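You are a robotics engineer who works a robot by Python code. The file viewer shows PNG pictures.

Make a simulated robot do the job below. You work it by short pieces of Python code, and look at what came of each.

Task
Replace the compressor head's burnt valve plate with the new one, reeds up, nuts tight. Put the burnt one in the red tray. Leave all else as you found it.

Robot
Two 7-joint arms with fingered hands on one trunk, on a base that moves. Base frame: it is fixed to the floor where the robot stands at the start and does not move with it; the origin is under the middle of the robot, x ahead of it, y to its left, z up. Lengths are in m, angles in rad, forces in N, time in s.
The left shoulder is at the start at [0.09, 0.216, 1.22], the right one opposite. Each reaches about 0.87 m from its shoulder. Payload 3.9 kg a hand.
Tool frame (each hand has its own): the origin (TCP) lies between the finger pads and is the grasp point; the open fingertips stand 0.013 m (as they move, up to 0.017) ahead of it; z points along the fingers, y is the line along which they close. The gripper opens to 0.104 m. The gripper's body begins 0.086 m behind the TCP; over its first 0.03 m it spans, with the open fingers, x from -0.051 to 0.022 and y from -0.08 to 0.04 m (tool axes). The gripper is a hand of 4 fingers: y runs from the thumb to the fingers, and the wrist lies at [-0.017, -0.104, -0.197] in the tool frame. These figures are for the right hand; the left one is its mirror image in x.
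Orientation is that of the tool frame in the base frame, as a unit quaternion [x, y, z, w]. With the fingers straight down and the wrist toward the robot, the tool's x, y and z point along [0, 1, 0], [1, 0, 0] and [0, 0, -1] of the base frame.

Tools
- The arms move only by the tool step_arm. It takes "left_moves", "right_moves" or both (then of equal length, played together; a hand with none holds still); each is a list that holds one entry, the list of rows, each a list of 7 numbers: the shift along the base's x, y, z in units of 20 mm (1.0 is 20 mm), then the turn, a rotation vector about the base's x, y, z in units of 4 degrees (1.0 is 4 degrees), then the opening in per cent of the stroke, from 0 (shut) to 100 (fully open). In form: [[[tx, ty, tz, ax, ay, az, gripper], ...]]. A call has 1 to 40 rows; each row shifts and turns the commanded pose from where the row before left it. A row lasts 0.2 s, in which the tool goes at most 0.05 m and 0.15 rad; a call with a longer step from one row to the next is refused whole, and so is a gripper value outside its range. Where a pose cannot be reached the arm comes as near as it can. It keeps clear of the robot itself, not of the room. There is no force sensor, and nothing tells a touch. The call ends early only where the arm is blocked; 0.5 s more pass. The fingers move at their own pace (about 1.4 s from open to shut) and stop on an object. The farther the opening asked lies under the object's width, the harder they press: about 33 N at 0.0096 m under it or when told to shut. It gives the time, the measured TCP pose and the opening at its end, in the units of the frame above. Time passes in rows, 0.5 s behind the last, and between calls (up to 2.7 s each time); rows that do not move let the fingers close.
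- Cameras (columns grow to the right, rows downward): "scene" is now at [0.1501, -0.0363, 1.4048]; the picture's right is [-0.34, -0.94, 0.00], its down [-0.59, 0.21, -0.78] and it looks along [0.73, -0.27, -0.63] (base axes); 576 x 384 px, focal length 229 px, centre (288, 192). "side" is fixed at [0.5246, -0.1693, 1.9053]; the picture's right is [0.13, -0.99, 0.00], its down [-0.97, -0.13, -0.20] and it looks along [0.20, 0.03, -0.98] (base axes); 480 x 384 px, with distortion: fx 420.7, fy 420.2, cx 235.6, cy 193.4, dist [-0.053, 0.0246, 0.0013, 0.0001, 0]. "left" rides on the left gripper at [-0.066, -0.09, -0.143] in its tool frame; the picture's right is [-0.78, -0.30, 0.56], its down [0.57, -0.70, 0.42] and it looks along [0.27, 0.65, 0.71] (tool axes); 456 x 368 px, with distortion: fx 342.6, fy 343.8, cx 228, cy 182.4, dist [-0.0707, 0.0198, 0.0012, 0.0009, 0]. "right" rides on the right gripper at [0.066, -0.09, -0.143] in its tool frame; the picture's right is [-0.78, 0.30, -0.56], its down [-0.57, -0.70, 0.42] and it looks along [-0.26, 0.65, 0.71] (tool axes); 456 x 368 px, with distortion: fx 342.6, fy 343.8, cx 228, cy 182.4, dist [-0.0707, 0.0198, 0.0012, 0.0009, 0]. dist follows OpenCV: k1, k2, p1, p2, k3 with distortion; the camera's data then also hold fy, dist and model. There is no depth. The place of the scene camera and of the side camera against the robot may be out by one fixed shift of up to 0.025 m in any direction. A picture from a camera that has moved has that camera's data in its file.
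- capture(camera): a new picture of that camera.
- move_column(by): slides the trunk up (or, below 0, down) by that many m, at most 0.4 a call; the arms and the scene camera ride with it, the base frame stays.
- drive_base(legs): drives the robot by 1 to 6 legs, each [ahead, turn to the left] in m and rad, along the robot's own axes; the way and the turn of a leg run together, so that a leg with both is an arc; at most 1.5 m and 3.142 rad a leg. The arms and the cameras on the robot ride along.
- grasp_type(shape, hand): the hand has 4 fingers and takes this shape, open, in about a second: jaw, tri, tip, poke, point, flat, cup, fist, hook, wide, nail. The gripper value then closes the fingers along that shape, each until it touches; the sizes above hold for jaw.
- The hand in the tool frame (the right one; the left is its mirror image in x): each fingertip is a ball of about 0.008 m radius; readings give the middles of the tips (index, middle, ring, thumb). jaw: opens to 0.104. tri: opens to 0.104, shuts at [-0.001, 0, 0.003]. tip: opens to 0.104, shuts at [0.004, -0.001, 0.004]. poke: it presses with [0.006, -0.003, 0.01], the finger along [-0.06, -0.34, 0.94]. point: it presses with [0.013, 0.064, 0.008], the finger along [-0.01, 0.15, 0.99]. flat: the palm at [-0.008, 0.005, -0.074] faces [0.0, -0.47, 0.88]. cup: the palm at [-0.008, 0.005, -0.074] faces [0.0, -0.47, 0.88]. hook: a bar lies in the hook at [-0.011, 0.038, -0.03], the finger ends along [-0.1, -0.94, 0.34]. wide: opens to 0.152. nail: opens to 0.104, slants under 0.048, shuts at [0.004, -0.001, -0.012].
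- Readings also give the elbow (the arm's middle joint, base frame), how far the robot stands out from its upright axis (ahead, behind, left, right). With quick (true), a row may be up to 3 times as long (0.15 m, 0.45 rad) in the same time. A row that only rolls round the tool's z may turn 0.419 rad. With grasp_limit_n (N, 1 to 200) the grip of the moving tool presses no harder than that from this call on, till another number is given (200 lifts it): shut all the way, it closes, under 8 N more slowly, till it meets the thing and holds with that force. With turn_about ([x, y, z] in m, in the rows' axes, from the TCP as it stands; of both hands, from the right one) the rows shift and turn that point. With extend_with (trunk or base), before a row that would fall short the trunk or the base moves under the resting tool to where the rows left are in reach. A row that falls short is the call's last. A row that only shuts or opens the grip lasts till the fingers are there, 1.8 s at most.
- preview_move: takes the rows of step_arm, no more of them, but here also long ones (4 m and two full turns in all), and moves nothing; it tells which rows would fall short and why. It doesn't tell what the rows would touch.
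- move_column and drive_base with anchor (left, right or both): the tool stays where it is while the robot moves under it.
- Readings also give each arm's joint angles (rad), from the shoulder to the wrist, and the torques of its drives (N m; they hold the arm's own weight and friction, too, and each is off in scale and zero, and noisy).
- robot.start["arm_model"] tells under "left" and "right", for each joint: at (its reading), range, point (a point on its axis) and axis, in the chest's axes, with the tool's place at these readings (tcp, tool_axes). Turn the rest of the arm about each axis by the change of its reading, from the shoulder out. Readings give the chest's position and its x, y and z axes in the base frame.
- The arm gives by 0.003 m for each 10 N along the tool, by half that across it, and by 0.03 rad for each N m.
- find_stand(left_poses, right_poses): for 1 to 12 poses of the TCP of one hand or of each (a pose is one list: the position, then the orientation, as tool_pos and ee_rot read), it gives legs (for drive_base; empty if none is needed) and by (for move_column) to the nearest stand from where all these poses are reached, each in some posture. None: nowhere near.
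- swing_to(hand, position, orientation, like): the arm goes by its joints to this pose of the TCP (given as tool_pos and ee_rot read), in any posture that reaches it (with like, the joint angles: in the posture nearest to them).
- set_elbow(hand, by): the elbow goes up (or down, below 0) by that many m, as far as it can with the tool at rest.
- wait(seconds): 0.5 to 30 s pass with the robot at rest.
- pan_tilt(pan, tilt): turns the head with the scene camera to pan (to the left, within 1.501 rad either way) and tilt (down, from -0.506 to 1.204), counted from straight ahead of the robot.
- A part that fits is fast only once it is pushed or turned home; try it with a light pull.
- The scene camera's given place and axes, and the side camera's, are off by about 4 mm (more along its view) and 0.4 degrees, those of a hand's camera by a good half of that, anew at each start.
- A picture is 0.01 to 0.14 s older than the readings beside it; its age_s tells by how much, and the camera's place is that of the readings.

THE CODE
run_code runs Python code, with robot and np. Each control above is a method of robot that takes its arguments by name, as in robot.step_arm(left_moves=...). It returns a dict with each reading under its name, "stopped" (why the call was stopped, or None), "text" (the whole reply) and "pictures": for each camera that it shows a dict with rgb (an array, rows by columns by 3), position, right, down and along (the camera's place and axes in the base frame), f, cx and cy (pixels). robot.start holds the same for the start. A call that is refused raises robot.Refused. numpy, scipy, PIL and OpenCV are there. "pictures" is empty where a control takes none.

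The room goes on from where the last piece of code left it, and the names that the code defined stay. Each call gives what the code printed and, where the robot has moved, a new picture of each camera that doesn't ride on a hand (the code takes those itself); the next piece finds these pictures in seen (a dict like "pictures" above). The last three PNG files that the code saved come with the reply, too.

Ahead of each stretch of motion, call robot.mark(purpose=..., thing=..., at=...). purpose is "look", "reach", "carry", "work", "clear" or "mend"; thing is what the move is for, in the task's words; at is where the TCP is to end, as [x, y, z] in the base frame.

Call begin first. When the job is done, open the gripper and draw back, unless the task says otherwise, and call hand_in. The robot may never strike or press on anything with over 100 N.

Request:
begin()

```text
The code runs in /workdir/runs/start0.
clock: 0.0
left_tool_pos: [0.533, 0.0148, 1.2347]
left_ee_rot: [0.707, 0.707, 0.0, 0.0]
left_width: 0.1037
left_shape: jaw
left_fingertips: [[-0.0118, 0.0592, 0.0026], [0.011, 0.0592, 0.0038], [0.0353, 0.0599, 0.0002], [0.0001, -0.0601, 0.0011]]
left_joint angles: [1.742, 0.93, -0.977, 1.634, -1.803, 1.679, -2.1]
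left_joint torques: [10.56, 4.49, 4.91, -2.45, 0.1, -0.34, -0.01]
left_elbow: [0.3303, 0.339, 1.3234]
right_tool_pos: [0.4505, -0.4058, 1.1307]
right_ee_rot: [0.707, 0.707, 0.0, 0.0]
right_width: 0.1036
right_shape: jaw
right_fingertips: [[0.012, 0.0584, 0.0029], [-0.0107, 0.0599, 0.0041], [-0.0349, 0.0599, 0.0001], [-0.0001, -0.0599, 0.0009]]
right_joint angles: [0.15, 0.972, 0.531, 2.306, 1.115, -1.878, 0.396]
right_joint torques: [9.53, 10.89, 4.87, 2.22, -0.95, 1.0, 0.11]
right_elbow: [0.1306, -0.4687, 1.0521]
trunk travel left (down, up): [-0.65, 0.29]
robot x, y, heading: [0.0007, 0.002, 0.0]
stands out: [0.61, 0.235, 0.415, 0.546]
chest position: [-0.0003, 0.0, 1.1973]
chest axes: [[1.0, 0.0, -0.0002], [0.0, 1.0, 0.0001], [0.0002, -0.0001, 1.0]]
head pan, tilt: [-0.347, 0.677]
at 0 s; pictures: scene, side
```

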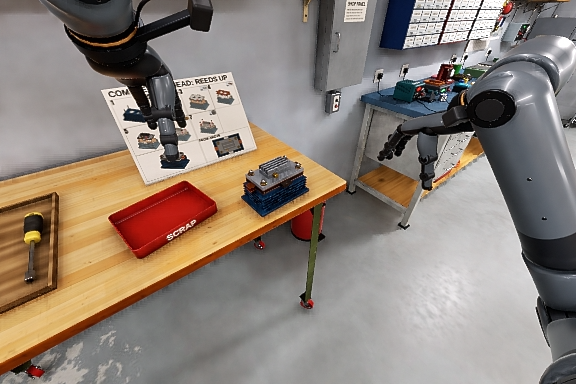

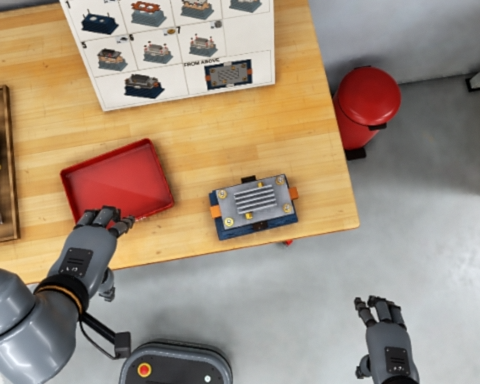

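```python
import numpy as np, cv2
from PIL import Image
print(robot.start.keys())
for k,v in robot.start['pictures'].items():
    print(k,{a:(b if a!='rgb' else b.shape) for a,b in v.items()})
print(robot.start['arm_model'])
def save(img,name,crop=None,s=3):
    a=img if isinstance(img,np.ndarray) else img['rgb']
    if crop is not None:
        a=a[crop[1]:crop[3],crop[0]:crop[2]]
    a=cv2.resize(a,None,fx=s,fy=s,interpolation=cv2.INTER_CUBIC)
    Image.fromarray(a).save(name)
P=robot.start['pictures']
save(P['scene'],'a.png',(0,50,360,320),4)
save(P['side'],'b.png',(50,0,350,260),4)
print([m for m in dir(robot) if not m.startswith('_')])
```

```text
dict_keys(['stopped', 'text', 'clock', 'left_tool_pos', 'left_ee_rot', 'left_width', 'left_shape', 'left_fingertips', 'left_joint angles', 'left_joint torques', 'left_elbow', 'right_tool_pos', 'right_ee_rot', 'right_width', 'right_shape', 'right_fingertips', 'right_joint angles', 'right_joint torques', 'right_elbow', 'trunk travel left (down, up)', 'robot x, y, heading', 'stands out', 'chest position', 'chest axes', 'head pan, tilt', 'pictures', 'arm_model'])
scene {'position': array([ 0.1501, -0.0363,  1.4048]), 'right': array([-0.3404, -0.9403,  0.    ]), 'down': array([-0.5899,  0.2136, -0.7787]), 'along': array([ 0.7322, -0.2651, -0.6274]), 'f': 228.6, 'cx': 288.0, 'cy': 192.0, 'age_s': 0.032, 'rgb': (384, 576, 3)}
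right {'position': array([ 0.3611, -0.3407,  1.2732]), 'right': array([ 0.2965, -0.7757,  0.5571]), 'down': array([-0.7009, -0.573 , -0.4247]), 'along': array([ 0.6486, -0.2646, -0.7137]), 'f': 342.6, 'cx': 228.0, 'cy': 182.4, 'fy': 343.8, 'dist': array([-0.0707,  0.0198,  0.0012,  0.0009,  0.    ]), 'model': 'radial', 'age_s': 0.031, 'rgb': (368, 456, 3)}
left {'position': array([ 0.443 , -0.0506,  1.3785]), 'right': array([-0.2964, -0.7764, -0.5561]), 'down': array([-0.7018,  0.572 , -0.4247]), 'along': array([ 0.6478,  0.2644, -0.7145]), 'f': 342.6, 'cx': 228.0, 'cy': 182.4, 'fy': 343.8, 'dist': array([-0.0707,  0.0198,  0.0012,  0.0009,  0.    ]), 'model': 'radial', 'age_s': 0.055, 'rgb': (368, 456, 3)}
side {'position': array([ 0.5246, -0.1693,  1.9053]), 'right': array([ 0.1284, -0.9917,  0.    ]), 'down': array([-0.9714, -0.1258, -0.2014]), 'along': array([ 0.1997,  0.0259, -0.9795]), 'f': 420.7, 'cx': 235.6, 'cy': 193.4, 'fy': 420.2, 'dist': array([-0.053 ,  0.0246,  0.0013,  0.0001,  0.    ]), 'model': 'radial', 'age_s': 0.041, 'rgb': (384, 480, 3)}
{'left': {'at': [1.74236, 0.93009, -0.97669, 1.6331, -1.80275, 1.67988, -2.09981], 'range': [[-1.15192, 2.96706], [-0.40143, 2.56563], [-2.56563, 2.56563], [0.03491, 2.51327], [-2.86234, 2.86234], [-2.00713, 2.00713], [-3.00197, 3.00197]], 'point': [[0.0698, 0.1537, 0.0001], [0.09, 0.2161, 0.023], [0.1591, 0.2614, 0.0496], [0.3317, 0.3424, 0.1237], [0.3926, 0.2628, 0.176], [0.4279, 0.0329, 0.2341], [0.461, 0.0329, 0.1902]], 'axis': [[0.0001, -0.9554, -0.2954], [-0.1709, -0.2911, 0.9413], [-0.796, -0.5222, -0.306], [0.4666, -0.2075, -0.8598], [-0.3351, 0.8581, -0.389], [0.6893, 0.5048, 0.5196], [-0.602, 0.0001, 0.7985]], 'slides': [False, False, False, False, False, False, False], 'tcp': [0.5324, 0.0161, 0.0376], 'tool_axes':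 [[0.0, 1.0, -0.0001], [1.0, 0.0, 0.0002], [0.0002, -0.0001, -1.0]]}, 'right': {'at': [0.1494, 0.97145, 0.53041, 2.30593, 1.11579, -1.87867, 0.39619], 'range': [[-1.15192, 2.96706], [-0.40143, 2.56563], [-2.56563, 2.56563], [0.03491, 2.51327], [-2.86234, 2.86234], [-2.00713, 2.00713], [-3.00197, 3.00197]], 'point': [[0.0698, -0.1534, 0.0001], [0.0729, -0.2229, 0.0003], [0.083, -0.2943, -0.0479], [0.1306, -0.4683, -0.1443], [0.206, -0.4513, -0.0618], [0.3454, -0.4228, 0.1312], [0.3785, -0.4228, 0.0873]], 'axis': [[-0.0001, -0.9553, 0.2956], [-0.9888, -0.044, -0.1424], [0.1167, -0.8232, -0.5556], [-0.5802, -0.5105, 0.6346], [0.5196, 0.3679, 0.7711], [0.3083, -0.9225, 0.2324], [0.602, 0.0, -0.7985]], 'slides': [False, False, False, False, False, False, False], 'tcp': [0.4498, -0.406, -0.0653], 'tool_axes': [[-0.0001, 1.0, -0.0001], [1.0, 0.0001, 0.0002], [0.0002, -0.0001, -1.0]]}}
['Refused', 'start']
at 0 s; pictures: a.png, b.png
```

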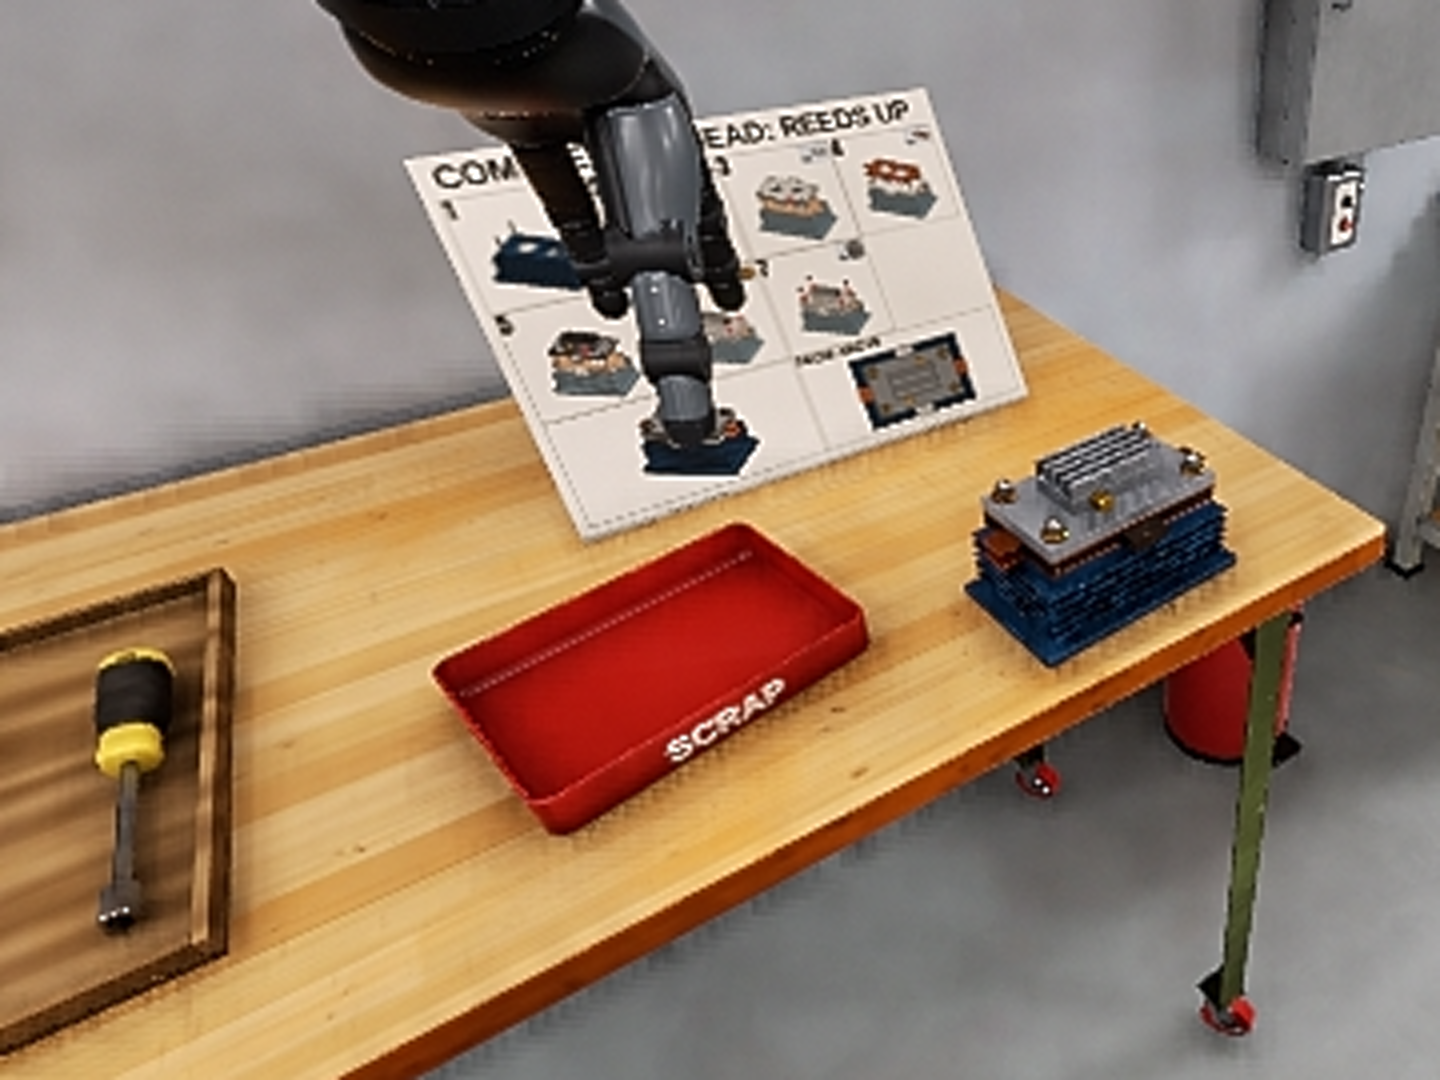

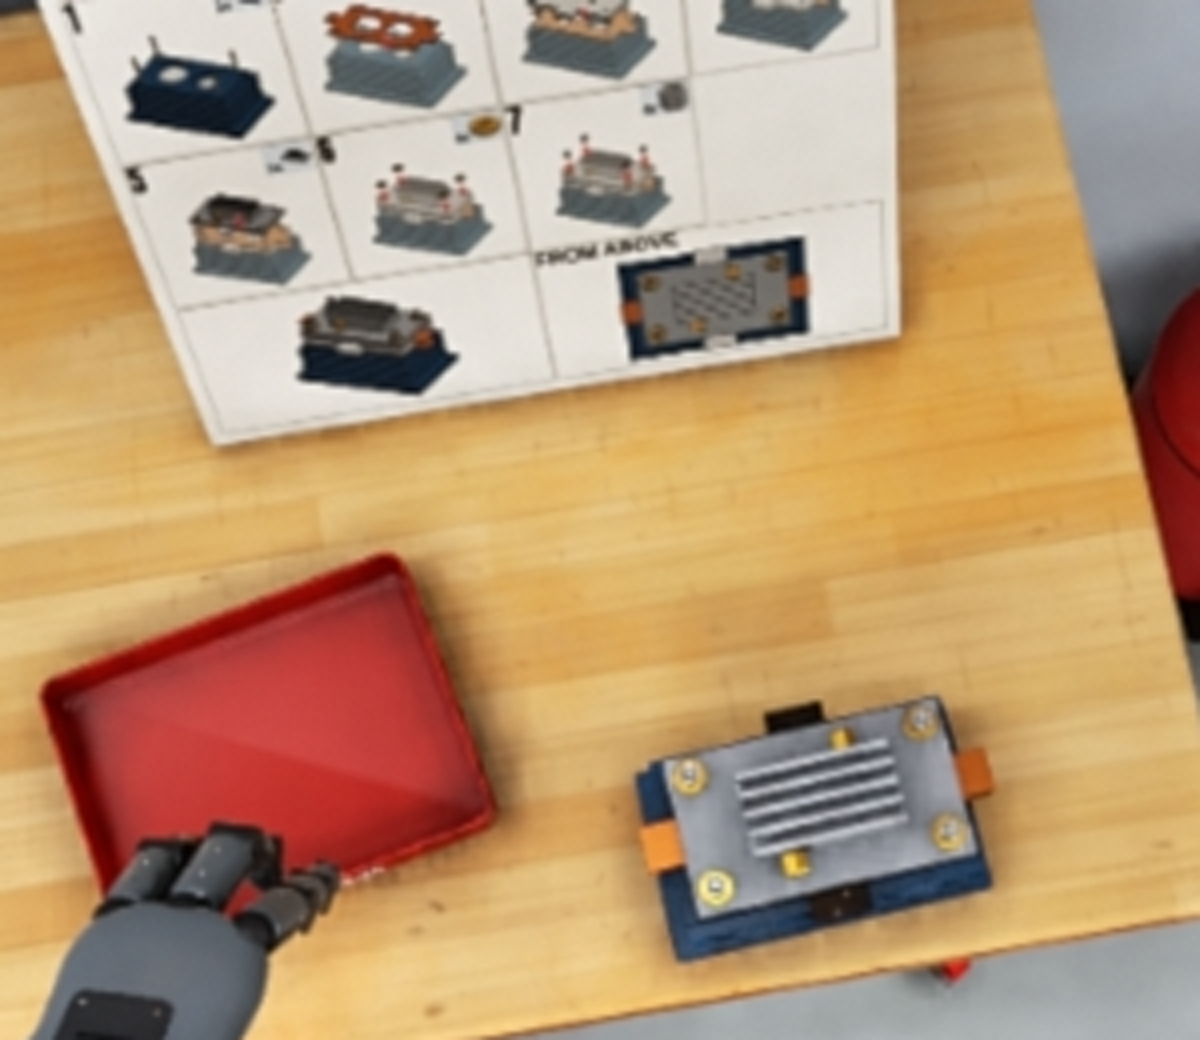

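```python
save(P['left'],'a.png',None,3)
save(P['right'],'b.png',None,3)
save(P['side'],'c.png',(195,160,315,250),10)
```

```text
at 0 s; pictures: a.png, b.png, c.png
```

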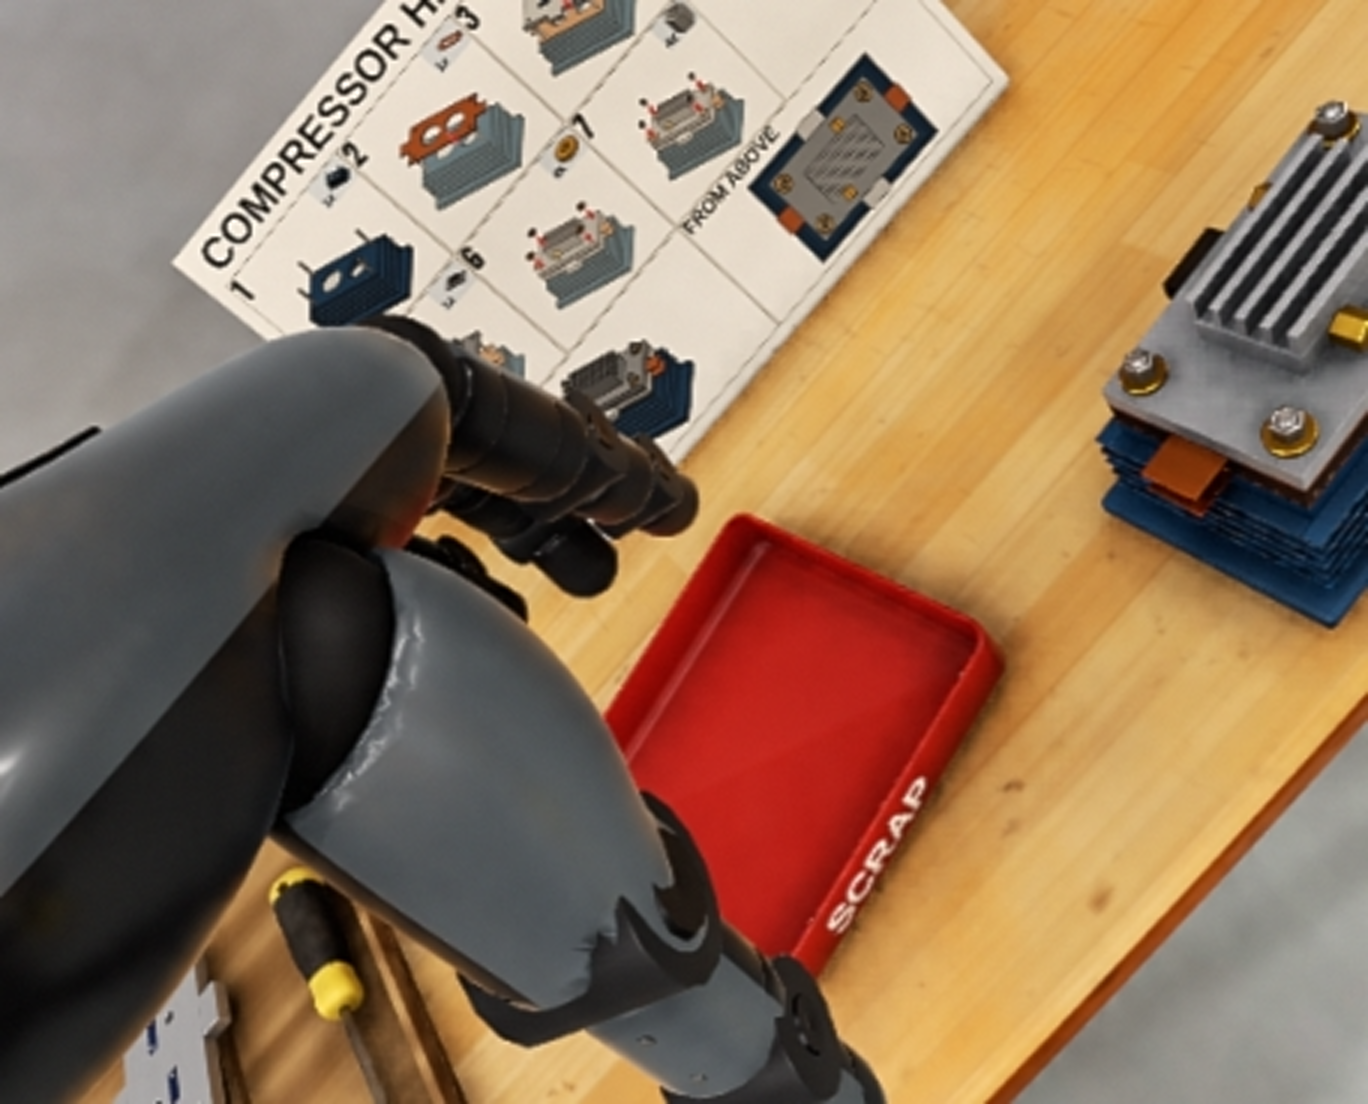

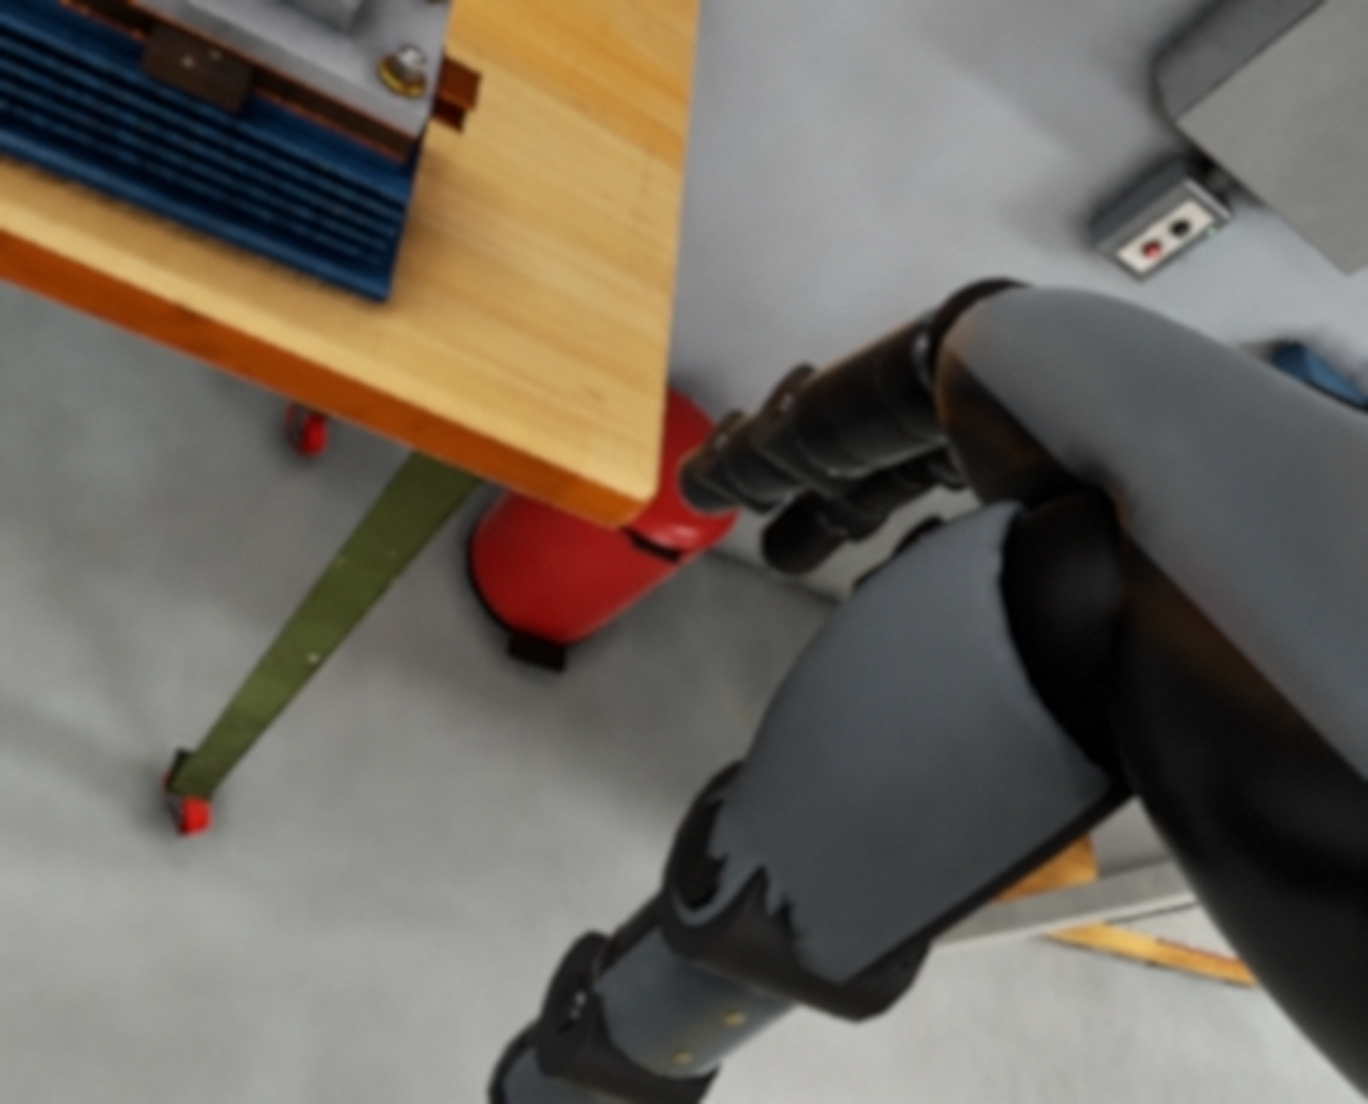

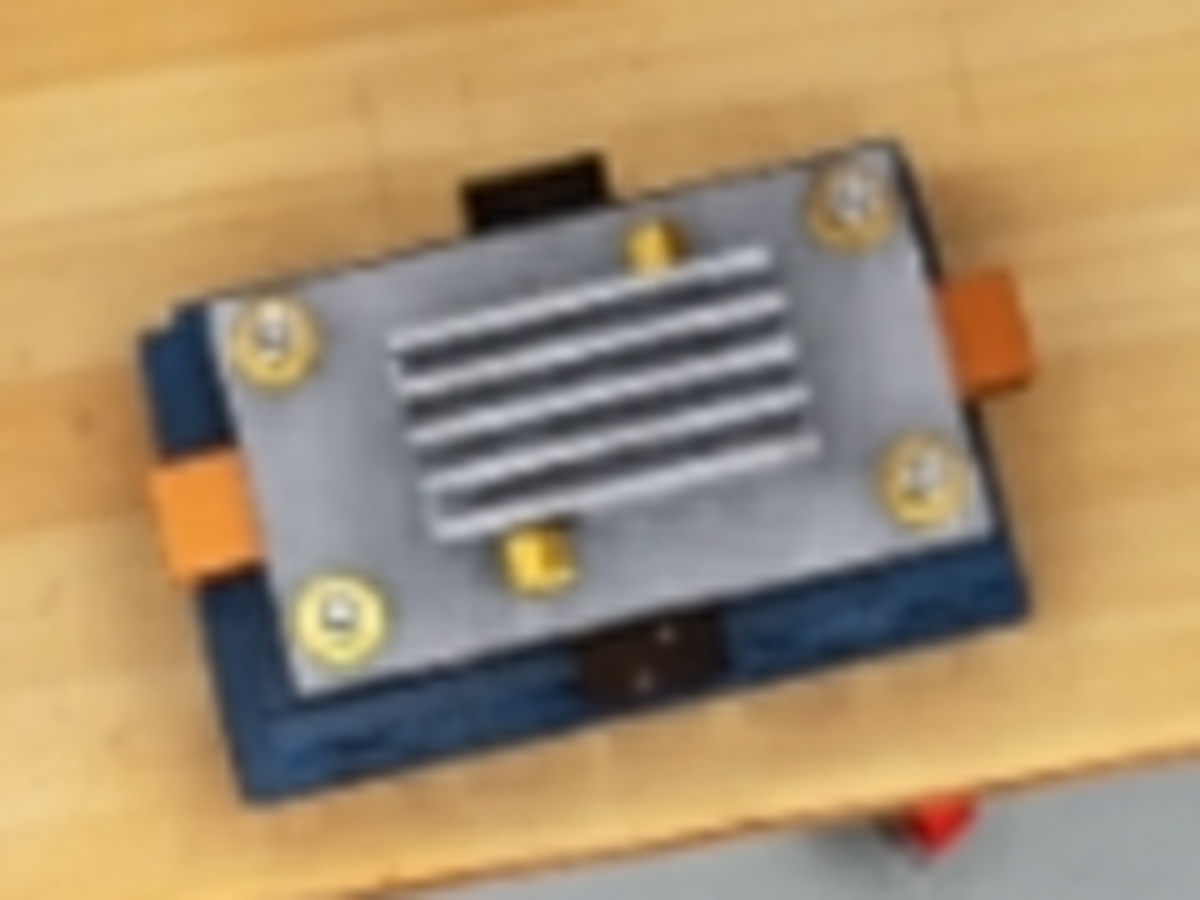

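```python
from scipy.spatial.transform import Rotation as Rot
def ray(cam,u,v):
    f=cam['f'];fy=cam.get('fy',f)
    if 'dist' in cam:
        K=np.array([[f,0,cam['cx']],[0,fy,cam['cy']],[0,0,1.]])
        p=cv2.undistortPoints(np.array([[[u,v]]],float),K,np.array(cam['dist'],float))[0,0]
    else: p=((u-cam['cx'])/f,(v-cam['cy'])/fy)
    d=np.array(cam['along'])+p[0]*np.array(cam['right'])+p[1]*np.array(cam['down'])
    return np.array(cam['position'],float),d/np.linalg.norm(d)
def onz(cam,u,v,z):
    o,d=ray(cam,u,v); return o+d*(z-o[2])/d[2]
def proj(cam,p):
    p=np.atleast_2d(np.array(p,float))-cam['position']
    x=p@cam['right']/(p@cam['along']);y=p@cam['down']/(p@cam['along'])
    if 'dist' in cam:
        k1,k2,p1,p2,k3=cam['dist'];r=x*x+y*y;c=1+k1*r+k2*r*r+k3*r**3
        x,y=x*c+2*p1*x*y+p2*(r+2*x*x),y*c+p1*(r+2*y*y)+2*p2*x*y
    return np.stack([cam['cx']+cam['f']*x,cam['cy']+cam.get('fy',cam['f'])*y],-1).squeeze()
def tri(obs):
    A=np.zeros((3,3));b=np.zeros(3);rs=[]
    for c,u,v in obs:
        o,d=ray(c,u,v);M=np.eye(3)-np.outer(d,d);A+=M;b+=M@o;rs.append((o,M))
    p=np.linalg.solve(A,b)
    return p,[float(np.linalg.norm(M@(p-o))) for o,M in rs]
np.set_printoptions(precision=4,suppress=True,linewidth=160)
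# nuts
L=P['left'];S=P['side'];C=P['scene'];R_=P['right']
print(tri([(L,1288/3,420/3),(S,195+34,160+61.5),(C,1054/4,50+526/4)]))
print(tri([(L,1139/3,363/3),(S,195+27,160+33.5),(C,1003/4,50+488/4)]))
print(tri([(L,1333/3,112/3),(S,195+85.3,160+19.5)]))
print(tri([(R_,407/3,58/3),(S,195+92.3,160+47.5),(C,1190/4,50+456/4)]))
print('table corner',tri([(R_,652/3,497/3),(S,359,225),(C,1385/4,50+528/4)]))
robot.mark(purpose='look',thing='new valve plate',at=[0.533,0.0148,1.2347])
r=robot.pan_tilt(pan=0.55,tilt=0.75)
print(r['text'])
```

```text
(array([ 0.6371, -0.1426,  1.041 ]), [0.004402160756482242, 0.0036395888608897475, 0.0014691522974255734])
(array([ 0.694 , -0.1208,  1.0399]), [0.005320459203511986, 0.0040388246520423185, 0.002101168335968705])
(array([ 0.7426, -0.2403,  1.0309]), [0.004165213752699833, 0.004165213752699939])
(array([ 0.6846, -0.2592,  1.0413]), [0.0032750986206518075, 0.0020233429585463127, 0.0033302563484774216])
table corner (array([ 0.6837, -0.4418,  0.9334]), [0.0007170976439223798, 0.003297657531386717, 0.0026437740610623277])
clock: 1.6
left_tool_pos: [0.533, 0.0148, 1.2347]
left_ee_rot: [0.707, 0.707, 0.0, 0.0]
left_width: 0.1037
left_shape: jaw
left_fingertips: [[-0.0118, 0.0592, 0.0026], [0.011, 0.0592, 0.0038], [0.0353, 0.0599, 0.0002], [0.0001, -0.0601, 0.0011]]
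left_joint angles: [1.742, 0.93, -0.977, 1.634, -1.803, 1.679, -2.1]
left_joint torques: [10.64, 4.46, 5.02, -2.54, 0.06, -0.34, -0.01]
left_elbow: [0.3303, 0.339, 1.3234]
right_tool_pos: [0.4505, -0.4058, 1.1307]
right_ee_rot: [0.707, 0.707, 0.0, 0.0]
right_width: 0.1036
right_shape: jaw
right_fingertips: [[0.012, 0.0584, 0.0029], [-0.0107, 0.0599, 0.0041], [-0.0349, 0.0599, 0.0001], [-0.0001, -0.0599, 0.0009]]
right_joint angles: [0.15, 0.972, 0.531, 2.306, 1.115, -1.878, 0.396]
right_joint torques: [9.5, 10.92, 4.94, 2.18, -0.95, 0.97, 0.11]
right_elbow: [0.1306, -0.4687, 1.0521]
trunk travel left (down, up): [-0.65, 0.29]
robot x, y, heading: [0.0007, 0.002, 0.0]
stands out: [0.61, 0.235, 0.415, 0.546]
chest position: [-0.0003, 0.0, 1.1973]
chest axes: [[1.0, 0.0, -0.0002], [0.0, 1.0, 0.0001], [0.0002, -0.0001, 1.0]]
head pan, tilt: [0.548, 0.749]
at 2 s; pictures: scene, side
```

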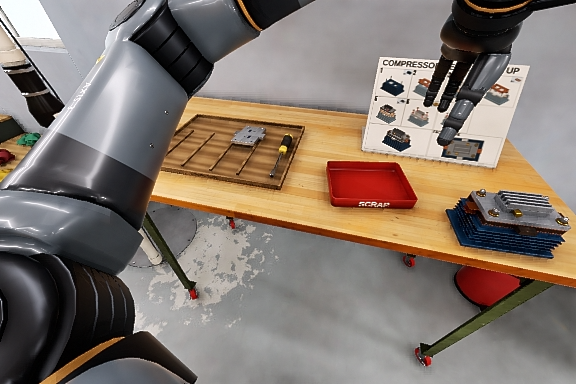

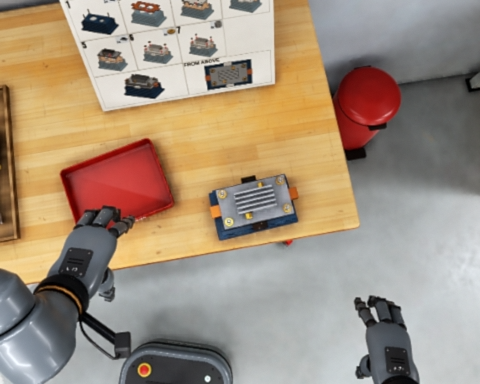

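```python
C2=seen['scene']
print({a:b for a,b in C2.items() if a!='rgb'})
save(C2,'a.png',(150,100,330,200),8)
save(C2,'b.png',(430,160,576,280),8)
save(C2,'c.png',(350,45,540,175),7)
zt=0.933
for n,(u,v) in dict(plate=(250,135),tr1=(305,125),tr2=(281,189),tr3=(197,114),handle=(287,140),sock=(272,175)).items():
    print(n,onz(C2,u,v,zt+0.02))
for uv in [(359,225),(0,289),(120,268),(310,0)]: print(onz(S,*uv,zt))
```

```text
{'position': array([0.1374, 0.0531, 1.3974]), 'right': array([ 0.521 , -0.8536, -0.0002]), 'down': array([-0.5813, -0.3547, -0.7323]), 'along': array([ 0.625 ,  0.3816, -0.681 ]), 'f': 228.6, 'cx': 288.0, 'cy': 192.0, 'age_s': 0.038}
plate [0.7467 0.5988 0.953 ]
tr1 [0.9322 0.4553 0.953 ]
tr2 [0.5456 0.3261 0.953 ]
tr3 [0.7724 0.9216 0.953 ]
handle [0.7896 0.4557 0.953 ]
sock [0.5855 0.3849 0.953 ]
[ 0.6852 -0.4389  0.933 ]
[0.4322 0.3627 0.933 ]
[0.516  0.0963 0.933 ]
[ 1.2668 -0.2715  0.933 ]
at 2 s; pictures: a.png, b.png, c.png
```

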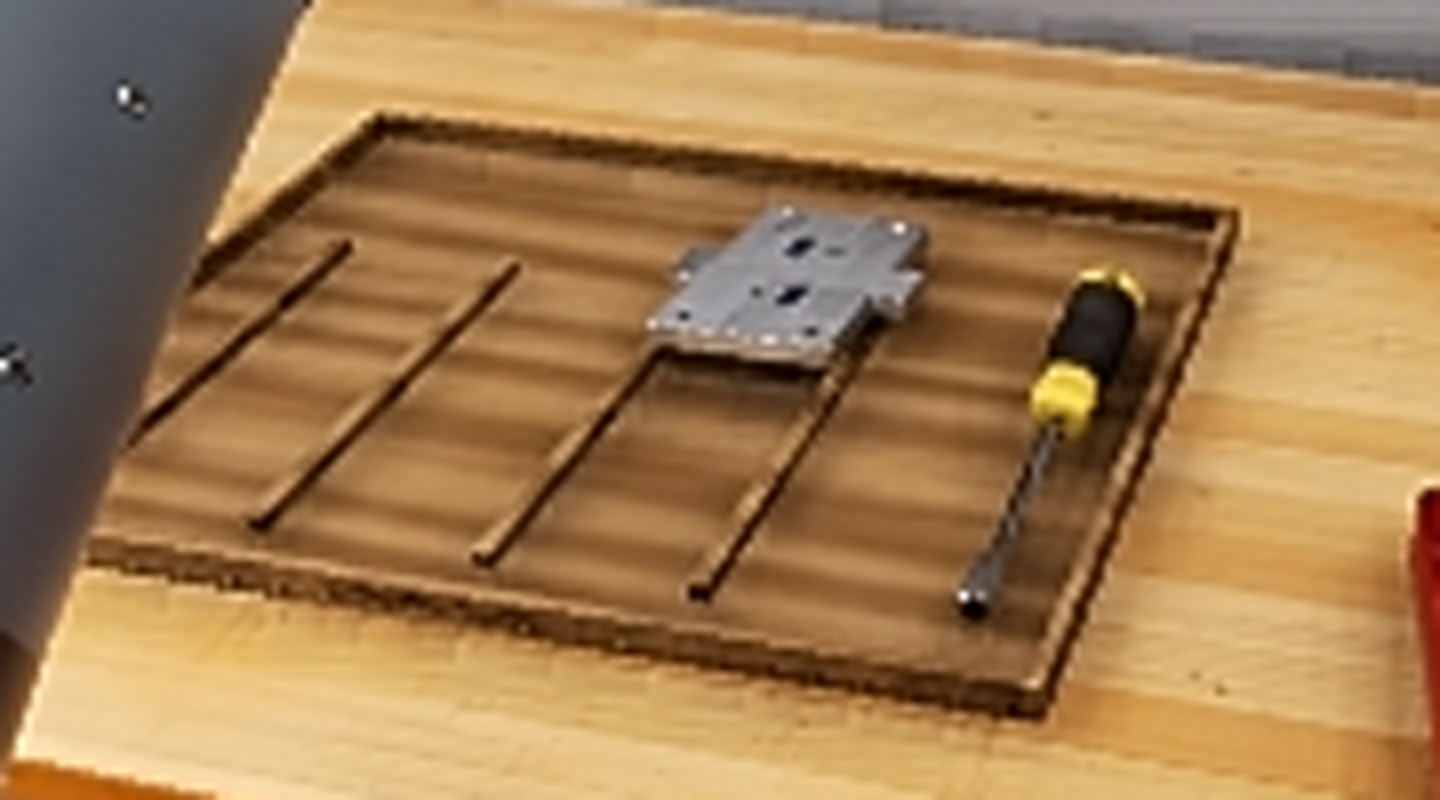

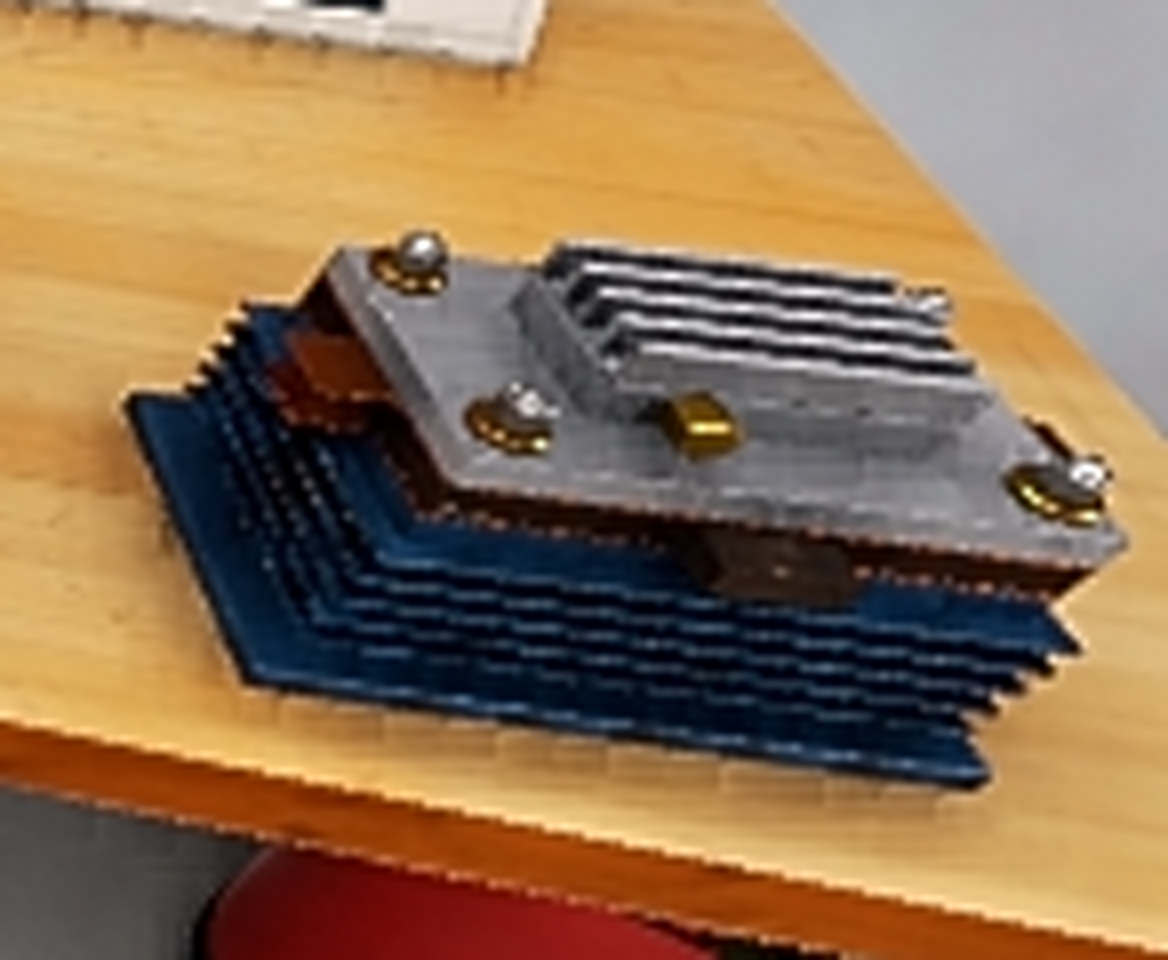

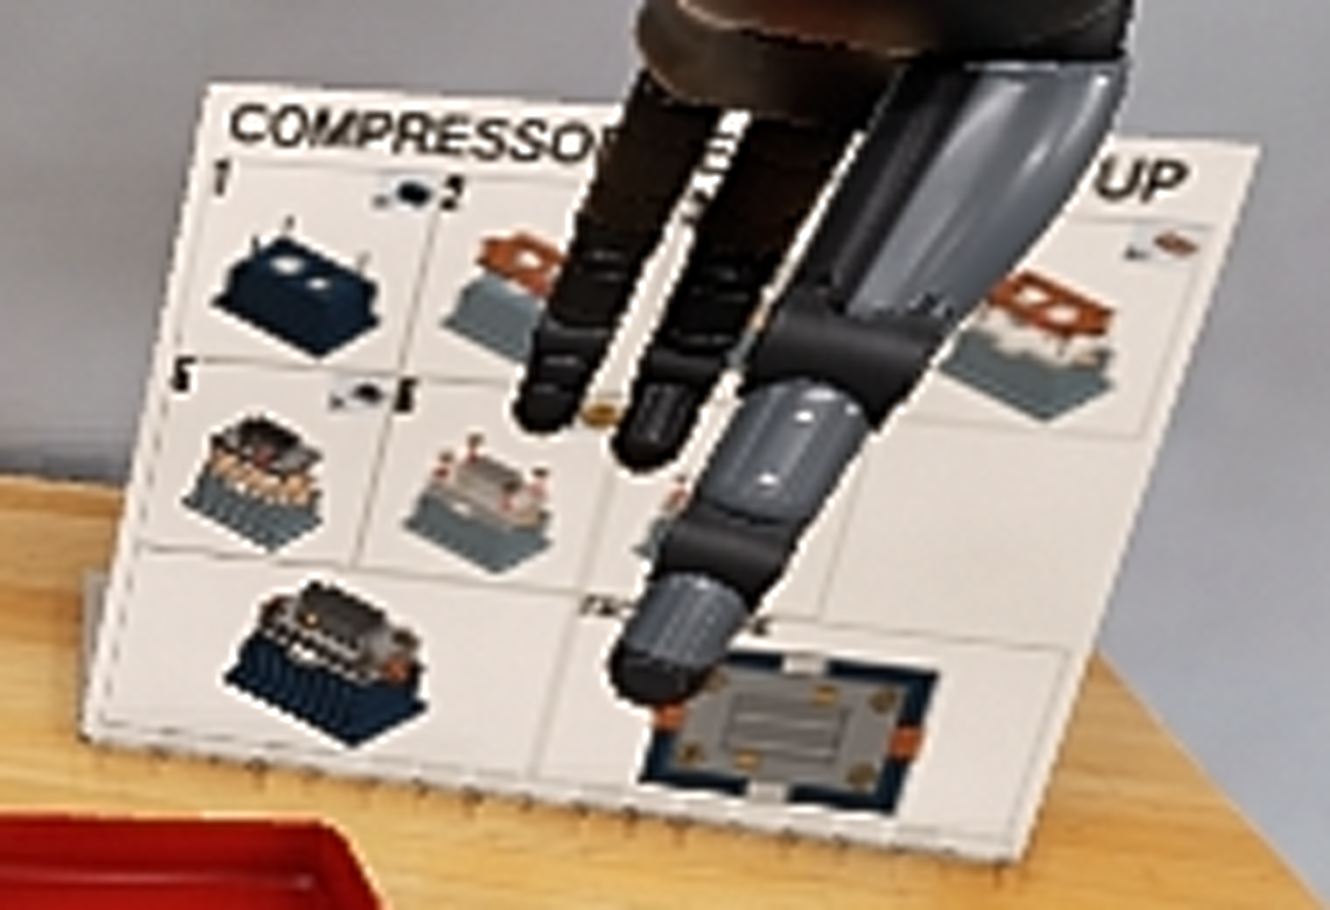

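```python
import time
AM=robot.start['arm_model']
def rotm(a,t):
    a=np.asarray(a,float);a=a/np.linalg.norm(a);K=np.array([[0,-a[2],a[1]],[a[2],0,-a[0]],[-a[1],a[0],0]])
    return np.eye(3)+np.sin(t)*K+(1-np.cos(t))*K@K
def fk(h,q,full=False):
    m=AM[h];Rm=np.eye(3);t=np.zeros(3);ps=[];ax=[]
    for i in range(7):
        p=np.array(m['point'][i]);a=np.array(m['axis'][i])
        ps.append(Rm@p+t);ax.append(Rm@a)
        Ri=rotm(a,q[i]-m['at'][i]);t=Rm@(p-Ri@p)+t;Rm=Rm@Ri
    p=Rm@np.array(m['tcp'])+t;Rt=Rm@np.array(m['tool_axes']).T
    return (p,Rt,np.array(ps),np.array(ax)) if full else (p,Rt)
def ik(h,p,Rt,q0,iters=60,center=0.15):
    m=AM[h];lo,hi=np.array(m['range']).T;q=np.array(q0,float);mid=(lo+hi)/2;half=(hi-lo)/2
    for it in range(iters):
        pc,Rc,ps,ax=fk(h,q,True)
        e=np.r_[p-pc,0.3*Rot.from_matrix(Rt@Rc.T).as_rotvec()]
        J=np.vstack([np.cross(ax,pc-ps).T,0.3*ax.T])
        Ji=J.T@np.linalg.inv(J@J.T+1e-4*np.eye(6))
        g=-((q-mid)/half)**5*center*(it<iters-8)
        dq=Ji@e+(np.eye(7)-Ji@J)@g
        n=np.abs(dq).max()
        if n>0.3:dq*=0.3/n
        q=np.clip(q+dq,lo+0.03,hi-0.03)
        if np.linalg.norm(e)<1e-4 and n<2e-3:break
    pc,Rc=fk(h,q)
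    return q,np.linalg.norm(p-pc)+0.3*np.linalg.norm(Rot.from_matrix(Rt@Rc.T).as_rotvec())
def Rz(d): return Rot.from_euler('z',d,degrees=True).as_matrix()
R0=np.array([[0,1,0],[1,0,0],[0,0,-1.]]).T
def Rdown(yaw): return Rz(yaw)@R0
for h in ['left','right']:
    p,Rt,ps,ax=fk(h,AM[h]['at'],True);print(np.linalg.norm(ps[3]-ps[1]),np.linalg.norm(ps[5]-ps[3]))
print('base front',onz(S,180,341,0.3),onz(S,180,341,0.2),onz(S,232,375,0.25),onz(S,120,380,0.25))
print('table leg',tri([(R_,190/3,790/3),(C,306,300)]),tri([(R_,450/3,462/3),(C,320,205)]))
# roll range about a vertical axis for the right hand, position relative to the chest
def rollrange(h,p,q0,y0):
    q,e=ik(h,p,Rdown(y0),q0,150)
    if e>2e-3: return None
    out=[]
    for sg in (-1,1):
        qq=q.copy();y=y0
        while abs(y-y0)<300:
            q2,e=ik(h,p,Rdown(y+sg*10),qq,25)
            if e>2e-3 or np.abs(q2-qq).max()>0.7:break
            qq=q2;y+=sg*10
        out.append(y)
    return out
for z in (-0.35,-0.25,-0.15,-0.05):
    for x in (0.35,0.45,0.55):
        print(z,x,[rollrange('right',np.array([x,y,z]),AM['right']['at'],20) for y in (-0.3,-0.2,-0.1,0,0.1)])
```

```text
0.29070787743024784 0.342392829948292
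0.2906193558591719 0.3522918392469516
base front [0.2793 0.0039 0.3   ] [0.2641 0.0147 0.2   ] [ 0.1766 -0.2008  0.25  ] [0.1035 0.21   0.25  ]
table leg (array([ 0.7441, -0.3662,  0.0234]), [0.0018246458441891526, 0.001824645844189266]) (array([ 0.7056, -0.3627,  0.835 ]), [0.002407889263253903, 0.0024078892632538188])
-0.35 0.35 [None, None, None, [-60, 290], [-40, 280]]
-0.35 0.45 [[-110, 230], [-90, 250], [-80, 260], [-60, 260], [-40, 250]]
-0.35 0.55 [[-190, 210], [-100, 220], [-80, 230], [-60, 230], [-60, 140]]
-0.25 0.35 [None, None, None, [-30, 30], [-40, 280]]
-0.25 0.45 [[10, 230], None, [-10, 250], [-60, 260], [-80, 260]]
-0.25 0.55 [[-110, 210], [-100, 220], [-100, 230], [-100, 230], [-110, 160]]
-0.15 0.35 [None, None, None, None, [-80, 20]]
-0.15 0.45 [[20, 220], None, None, [-100, 260], [-90, 210]]
-0.15 0.55 [[-130, 150], [-120, 170], [-110, 180], [-110, 170], [-100, 160]]
-0.05 0.35 [None, None, None, None, [-90, 210]]
-0.05 0.45 [[-100, 130], None, None, [-110, 180], [-100, 180]]
-0.05 0.55 [[-140, 120], [-130, 140], [-120, 150], [-110, 150], [-80, 150]]
at 2 s; pictures: none, as the robot has not moved
```

```python
print('butt',tri([(C,136/4,50+655/4),(C2,150+1108/8,100+275/8),(L,297/3,880/3)]))
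print('collar',tri([(C,130/4,50+760/4),(C2,150+1060/8,100+410/8),(L,340/3,1003/3)]))
print('socket',tri([(C,117/4,50+918/4),(C2,150+972/8,100+603/8)]))
print('tray far',tri([(C,228/4,50+568/4),(C2,150+1238/8,100+210/8),(S,8,86)]))
print('tray near',tri([(C,226/4,50+950/4),(C2,150+1050/8,100+692/8),(S,18,238)]))
def rel(st,p,Rt,zc):
    Rb=Rz(st[2]);return Rb.T@(np.array(p)-[st[0],st[1],zc]),Rb.T@Rt
def reach(h,st,p,Rt,zc,n=6):
    pr,Rr=rel(st,p,Rt,zc);best=None
    rng=np.random.default_rng(0);lo,hi=np.array(AM[h]['range']).T
    for k in range(n):
        q0=np.array(AM[h]['at']) if k==0 else lo+(hi-lo)*(0.2+0.6*rng.random(7))
        q,e=ik(h,pr,Rr,q0,80)
        if e<2e-3: return np.round(q,2)
    return None
for st in [(0.2,0.0,0),(0.21,0.07,-10),(0.2,0.08,0),(0.2,0.1,-15)]:
    print(st)
    for zc in (1.2,1.3,1.4):
        print(' ',zc,'plate',reach('left',st,[0.747,0.6,0.96],Rdown(-72),zc),'drv',reach('left',st,[0.76,0.44,0.96],Rdown(-72),zc),'comp',reach('left',st,[0.69,-0.19,1.01],Rdown(21),zc),reach('left',st,[0.74,-0.24,1.03],Rdown(-30),zc))
```

```text
butt (array([0.7907, 0.4461, 0.9721]), [0.007374515565653037, 0.006606929459661727, 0.013974377513423423])
collar (array([0.6982, 0.4182, 0.9633]), [0.006527435133275054, 0.002469065259713348, 0.008013263965420334])
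socket (array([0.5521, 0.3615, 0.9857]), [0.0012766261662626062, 0.0012766261662625652])
tray far (array([0.9147, 0.4487, 0.9581]), [0.0019699072994357266, 0.0017246960546233399, 0.00037550376328890253])
tray near (array([0.5513, 0.3344, 0.9517]), [0.004806237022354916, 0.005082160018660823, 0.002789026914700982])
(0.2, 0.0, 0)
  1.2 plate None drv [ 1.07  1.47 -1.46  1.06 -0.57  1.26  1.42] comp [ 2.05  0.14 -1.68  1.22 -1.65  1.42 -1.28] [ 1.85  0.25 -1.51  1.14 -1.71  0.97 -2.27]
  1.3 plate None drv [ 0.92  1.32 -1.46  0.93 -0.52  1.16  1.28] comp [ 1.86  0.02 -1.74  1.16 -1.81  1.35 -1.19] [ 1.73  0.16 -1.63  1.09 -1.83  0.84 -2.18]
  1.4 plate None drv [ 0.81  1.06 -1.49  0.62 -0.43  1.15  1.1 ] comp [ 1.63 -0.12 -1.78  0.98 -2.    1.29 -1.17] [ 1.57  0.02 -1.72  0.93 -1.95  0.72 -2.14]
(0.21, 0.07, -10)
  1.2 plate [ 0.74  1.7  -1.4   0.89 -0.34  1.41  1.13] drv [ 0.87  1.82 -1.4   1.47 -0.47  1.04  1.46] comp [ 2.02  0.12 -1.71  1.11 -1.61  1.48 -1.23] [ 1.84  0.26 -1.53  1.08 -1.74  1.03 -2.17]
  1.3 plate [ 0.61  1.5  -1.41  0.74 -0.26  1.33  1.01] drv [ 0.71  1.66 -1.41  1.37 -0.4   0.91  1.3 ] comp [ 1.83  0.01 -1.75  1.03 -1.77  1.42 -1.16] [ 1.72  0.17 -1.64  1.03 -1.85  0.9  -2.08]
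  1.4 plate [ 0.66  1.11 -2.08  0.25  0.37  1.42  0.8 ] drv [ 0.61  1.43 -1.44  1.16 -0.32  0.84  1.14] comp [ 1.59 -0.14 -1.77  0.84 -1.97  1.35 -1.15] [ 1.56  0.03 -1.72  0.86 -1.96  0.78 -2.04]
(0.2, 0.08, 0)
  1.2 plate [ 1.04  1.41 -1.48  0.74 -0.51  1.45  1.24] drv [ 1.12  1.5  -1.47  1.31 -0.63  1.09  1.59] comp [ 2.04 -0.17 -1.63  0.77 -1.64  1.46 -1.42] [ 1.88 -0.07 -1.48  0.7  -1.65  0.99 -2.41]
  1.3 plate [ 0.9   1.22 -1.5   0.55 -0.43  1.39  1.09] drv [ 0.96  1.36 -1.48  1.2  -0.58  0.97  1.44] comp [ 1.82 -0.3  -1.65  0.67 -1.83  1.39 -1.37] [ 1.72 -0.18 -1.56  0.62 -1.75  0.86 -2.37]
  1.4 plate None drv [ 0.84  1.15 -1.5   0.97 -0.5   0.92  1.27] comp None [ 1.33 -0.32 -1.54  0.72  0.77 -0.86  1.12]
(0.2, 0.1, -15)
  1.2 plate [ 0.59  1.84 -1.37  1.06 -0.22  1.32  1.11] drv [ 0.78  1.93 -1.38  1.56 -0.39  0.97  1.44] comp [ 1.99  0.13 -1.72  1.02 -1.62  1.5  -1.25] [ 1.82  0.28 -1.54  1.01 -1.74  1.04 -2.18]
  1.3 plate [ 0.47  1.65 -1.38  0.93 -0.16  1.22  0.99] drv [ 0.63  1.75 -1.39  1.47 -0.32  0.83  1.28] comp [ 1.79  0.02 -1.75  0.95 -1.78  1.43 -1.18] [ 1.7   0.19 -1.63  0.96 -1.85  0.91 -2.09]
  1.4 plate [ 0.44  1.33 -1.44  0.6  -0.1   1.24  0.88] drv [ 0.54  1.51 -1.43  1.27 -0.24  0.76  1.11] comp [ 1.56 -0.13 -1.76  0.73 -1.96  1.35 -1.19] [ 1.53  0.04 -1.7   0.77 -1.95  0.79 -2.07]
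at 2 s; pictures: none, as the robot has not moved
```

```python
robot.mark(purpose='reach',thing='nut driver',at=[0.745,0.435,0.96])
r=robot.move_column(by=0.08)
r=robot.drive_base(legs=[[0,0.33],[0.232,0],[0,-0.52]])
print(r['text'])
ST=r
```

```text
clock: 7.9
left_tool_pos: [0.7465, -0.0079, 1.3146]
left_ee_rot: [0.77, 0.638, 0.0, 0.0]
left_width: 0.1037
left_shape: jaw
left_fingertips: [[-0.0118, 0.0592, 0.0026], [0.011, 0.0592, 0.0038], [0.0353, 0.0599, 0.0002], [0.0001, -0.0601, 0.0011]]
left_joint angles: [1.744, 0.929, -0.976, 1.632, -1.803, 1.681, -2.1]
left_joint torques: [10.64, 4.49, 4.92, -2.72, 0.06, -0.32, -0.02]
left_elbow: [0.6085, 0.3461, 1.3975]
right_tool_pos: [0.5869, -0.4069, 1.2115]
right_ee_rot: [0.77, 0.638, -0.001, 0.0]
right_width: 0.1039
right_shape: jaw
right_fingertips: [[0.012, 0.0584, 0.0029], [-0.0107, 0.0599, 0.0041], [-0.0348, 0.0601, -0.0005], [-0.0001, -0.0599, 0.0009]]
right_joint angles: [0.152, 0.974, 0.531, 2.306, 1.117, -1.88, 0.398]
right_joint torques: [9.2, 11.03, 5.01, 2.24, -0.95, 1.03, 0.09]
right_elbow: [0.2635, -0.4115, 1.1339]
trunk travel left (down, up): [-0.729, 0.211]
robot x, y, heading: [0.2239, 0.0726, -0.186]
stands out: [0.61, 0.242, 0.414, 0.547]
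chest position: [0.2208, 0.0744, 1.2769]
chest axes: [[0.9826, -0.1855, 0.0002], [0.1855, 0.9826, 0.0007], [-0.0003, -0.0006, 1.0]]
head pan, tilt: [0.548, 0.749]
at 8 s; pictures: scene, side
```

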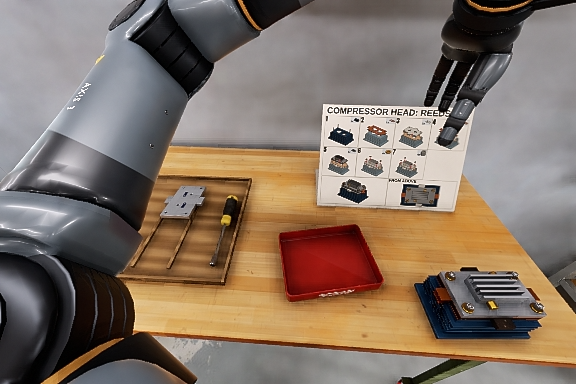

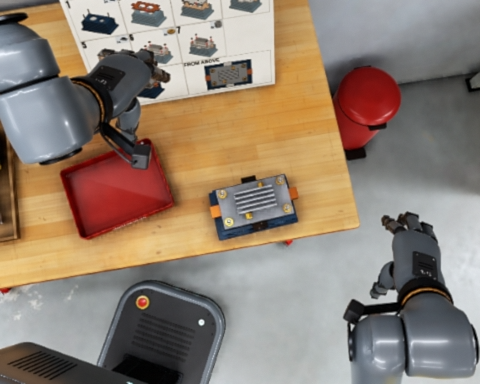

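```python
C3=seen['scene'];S3=seen['side']
def cap(c): return robot.capture(camera=c)['pictures'][c]
L3=cap('left');R3=cap('right')
save(C3,'a.png',(120,165,270,295),8)
save(L3,'b.png',None,3)
save(R3,'c.png',None,3)
print({a:b for a,b in C3.items() if a!='rgb'})
```

```text
{'position': array([0.3653, 0.1017, 1.4769]), 'right': array([ 0.3537, -0.9354, -0.0005]), 'down': array([-0.6367, -0.2404, -0.7327]), 'along': array([ 0.6852,  0.2594, -0.6806]), 'f': 228.6, 'cx': 288.0, 'cy': 192.0, 'age_s': 0.052}
at 8 s; pictures: a.png, b.png, c.png
```

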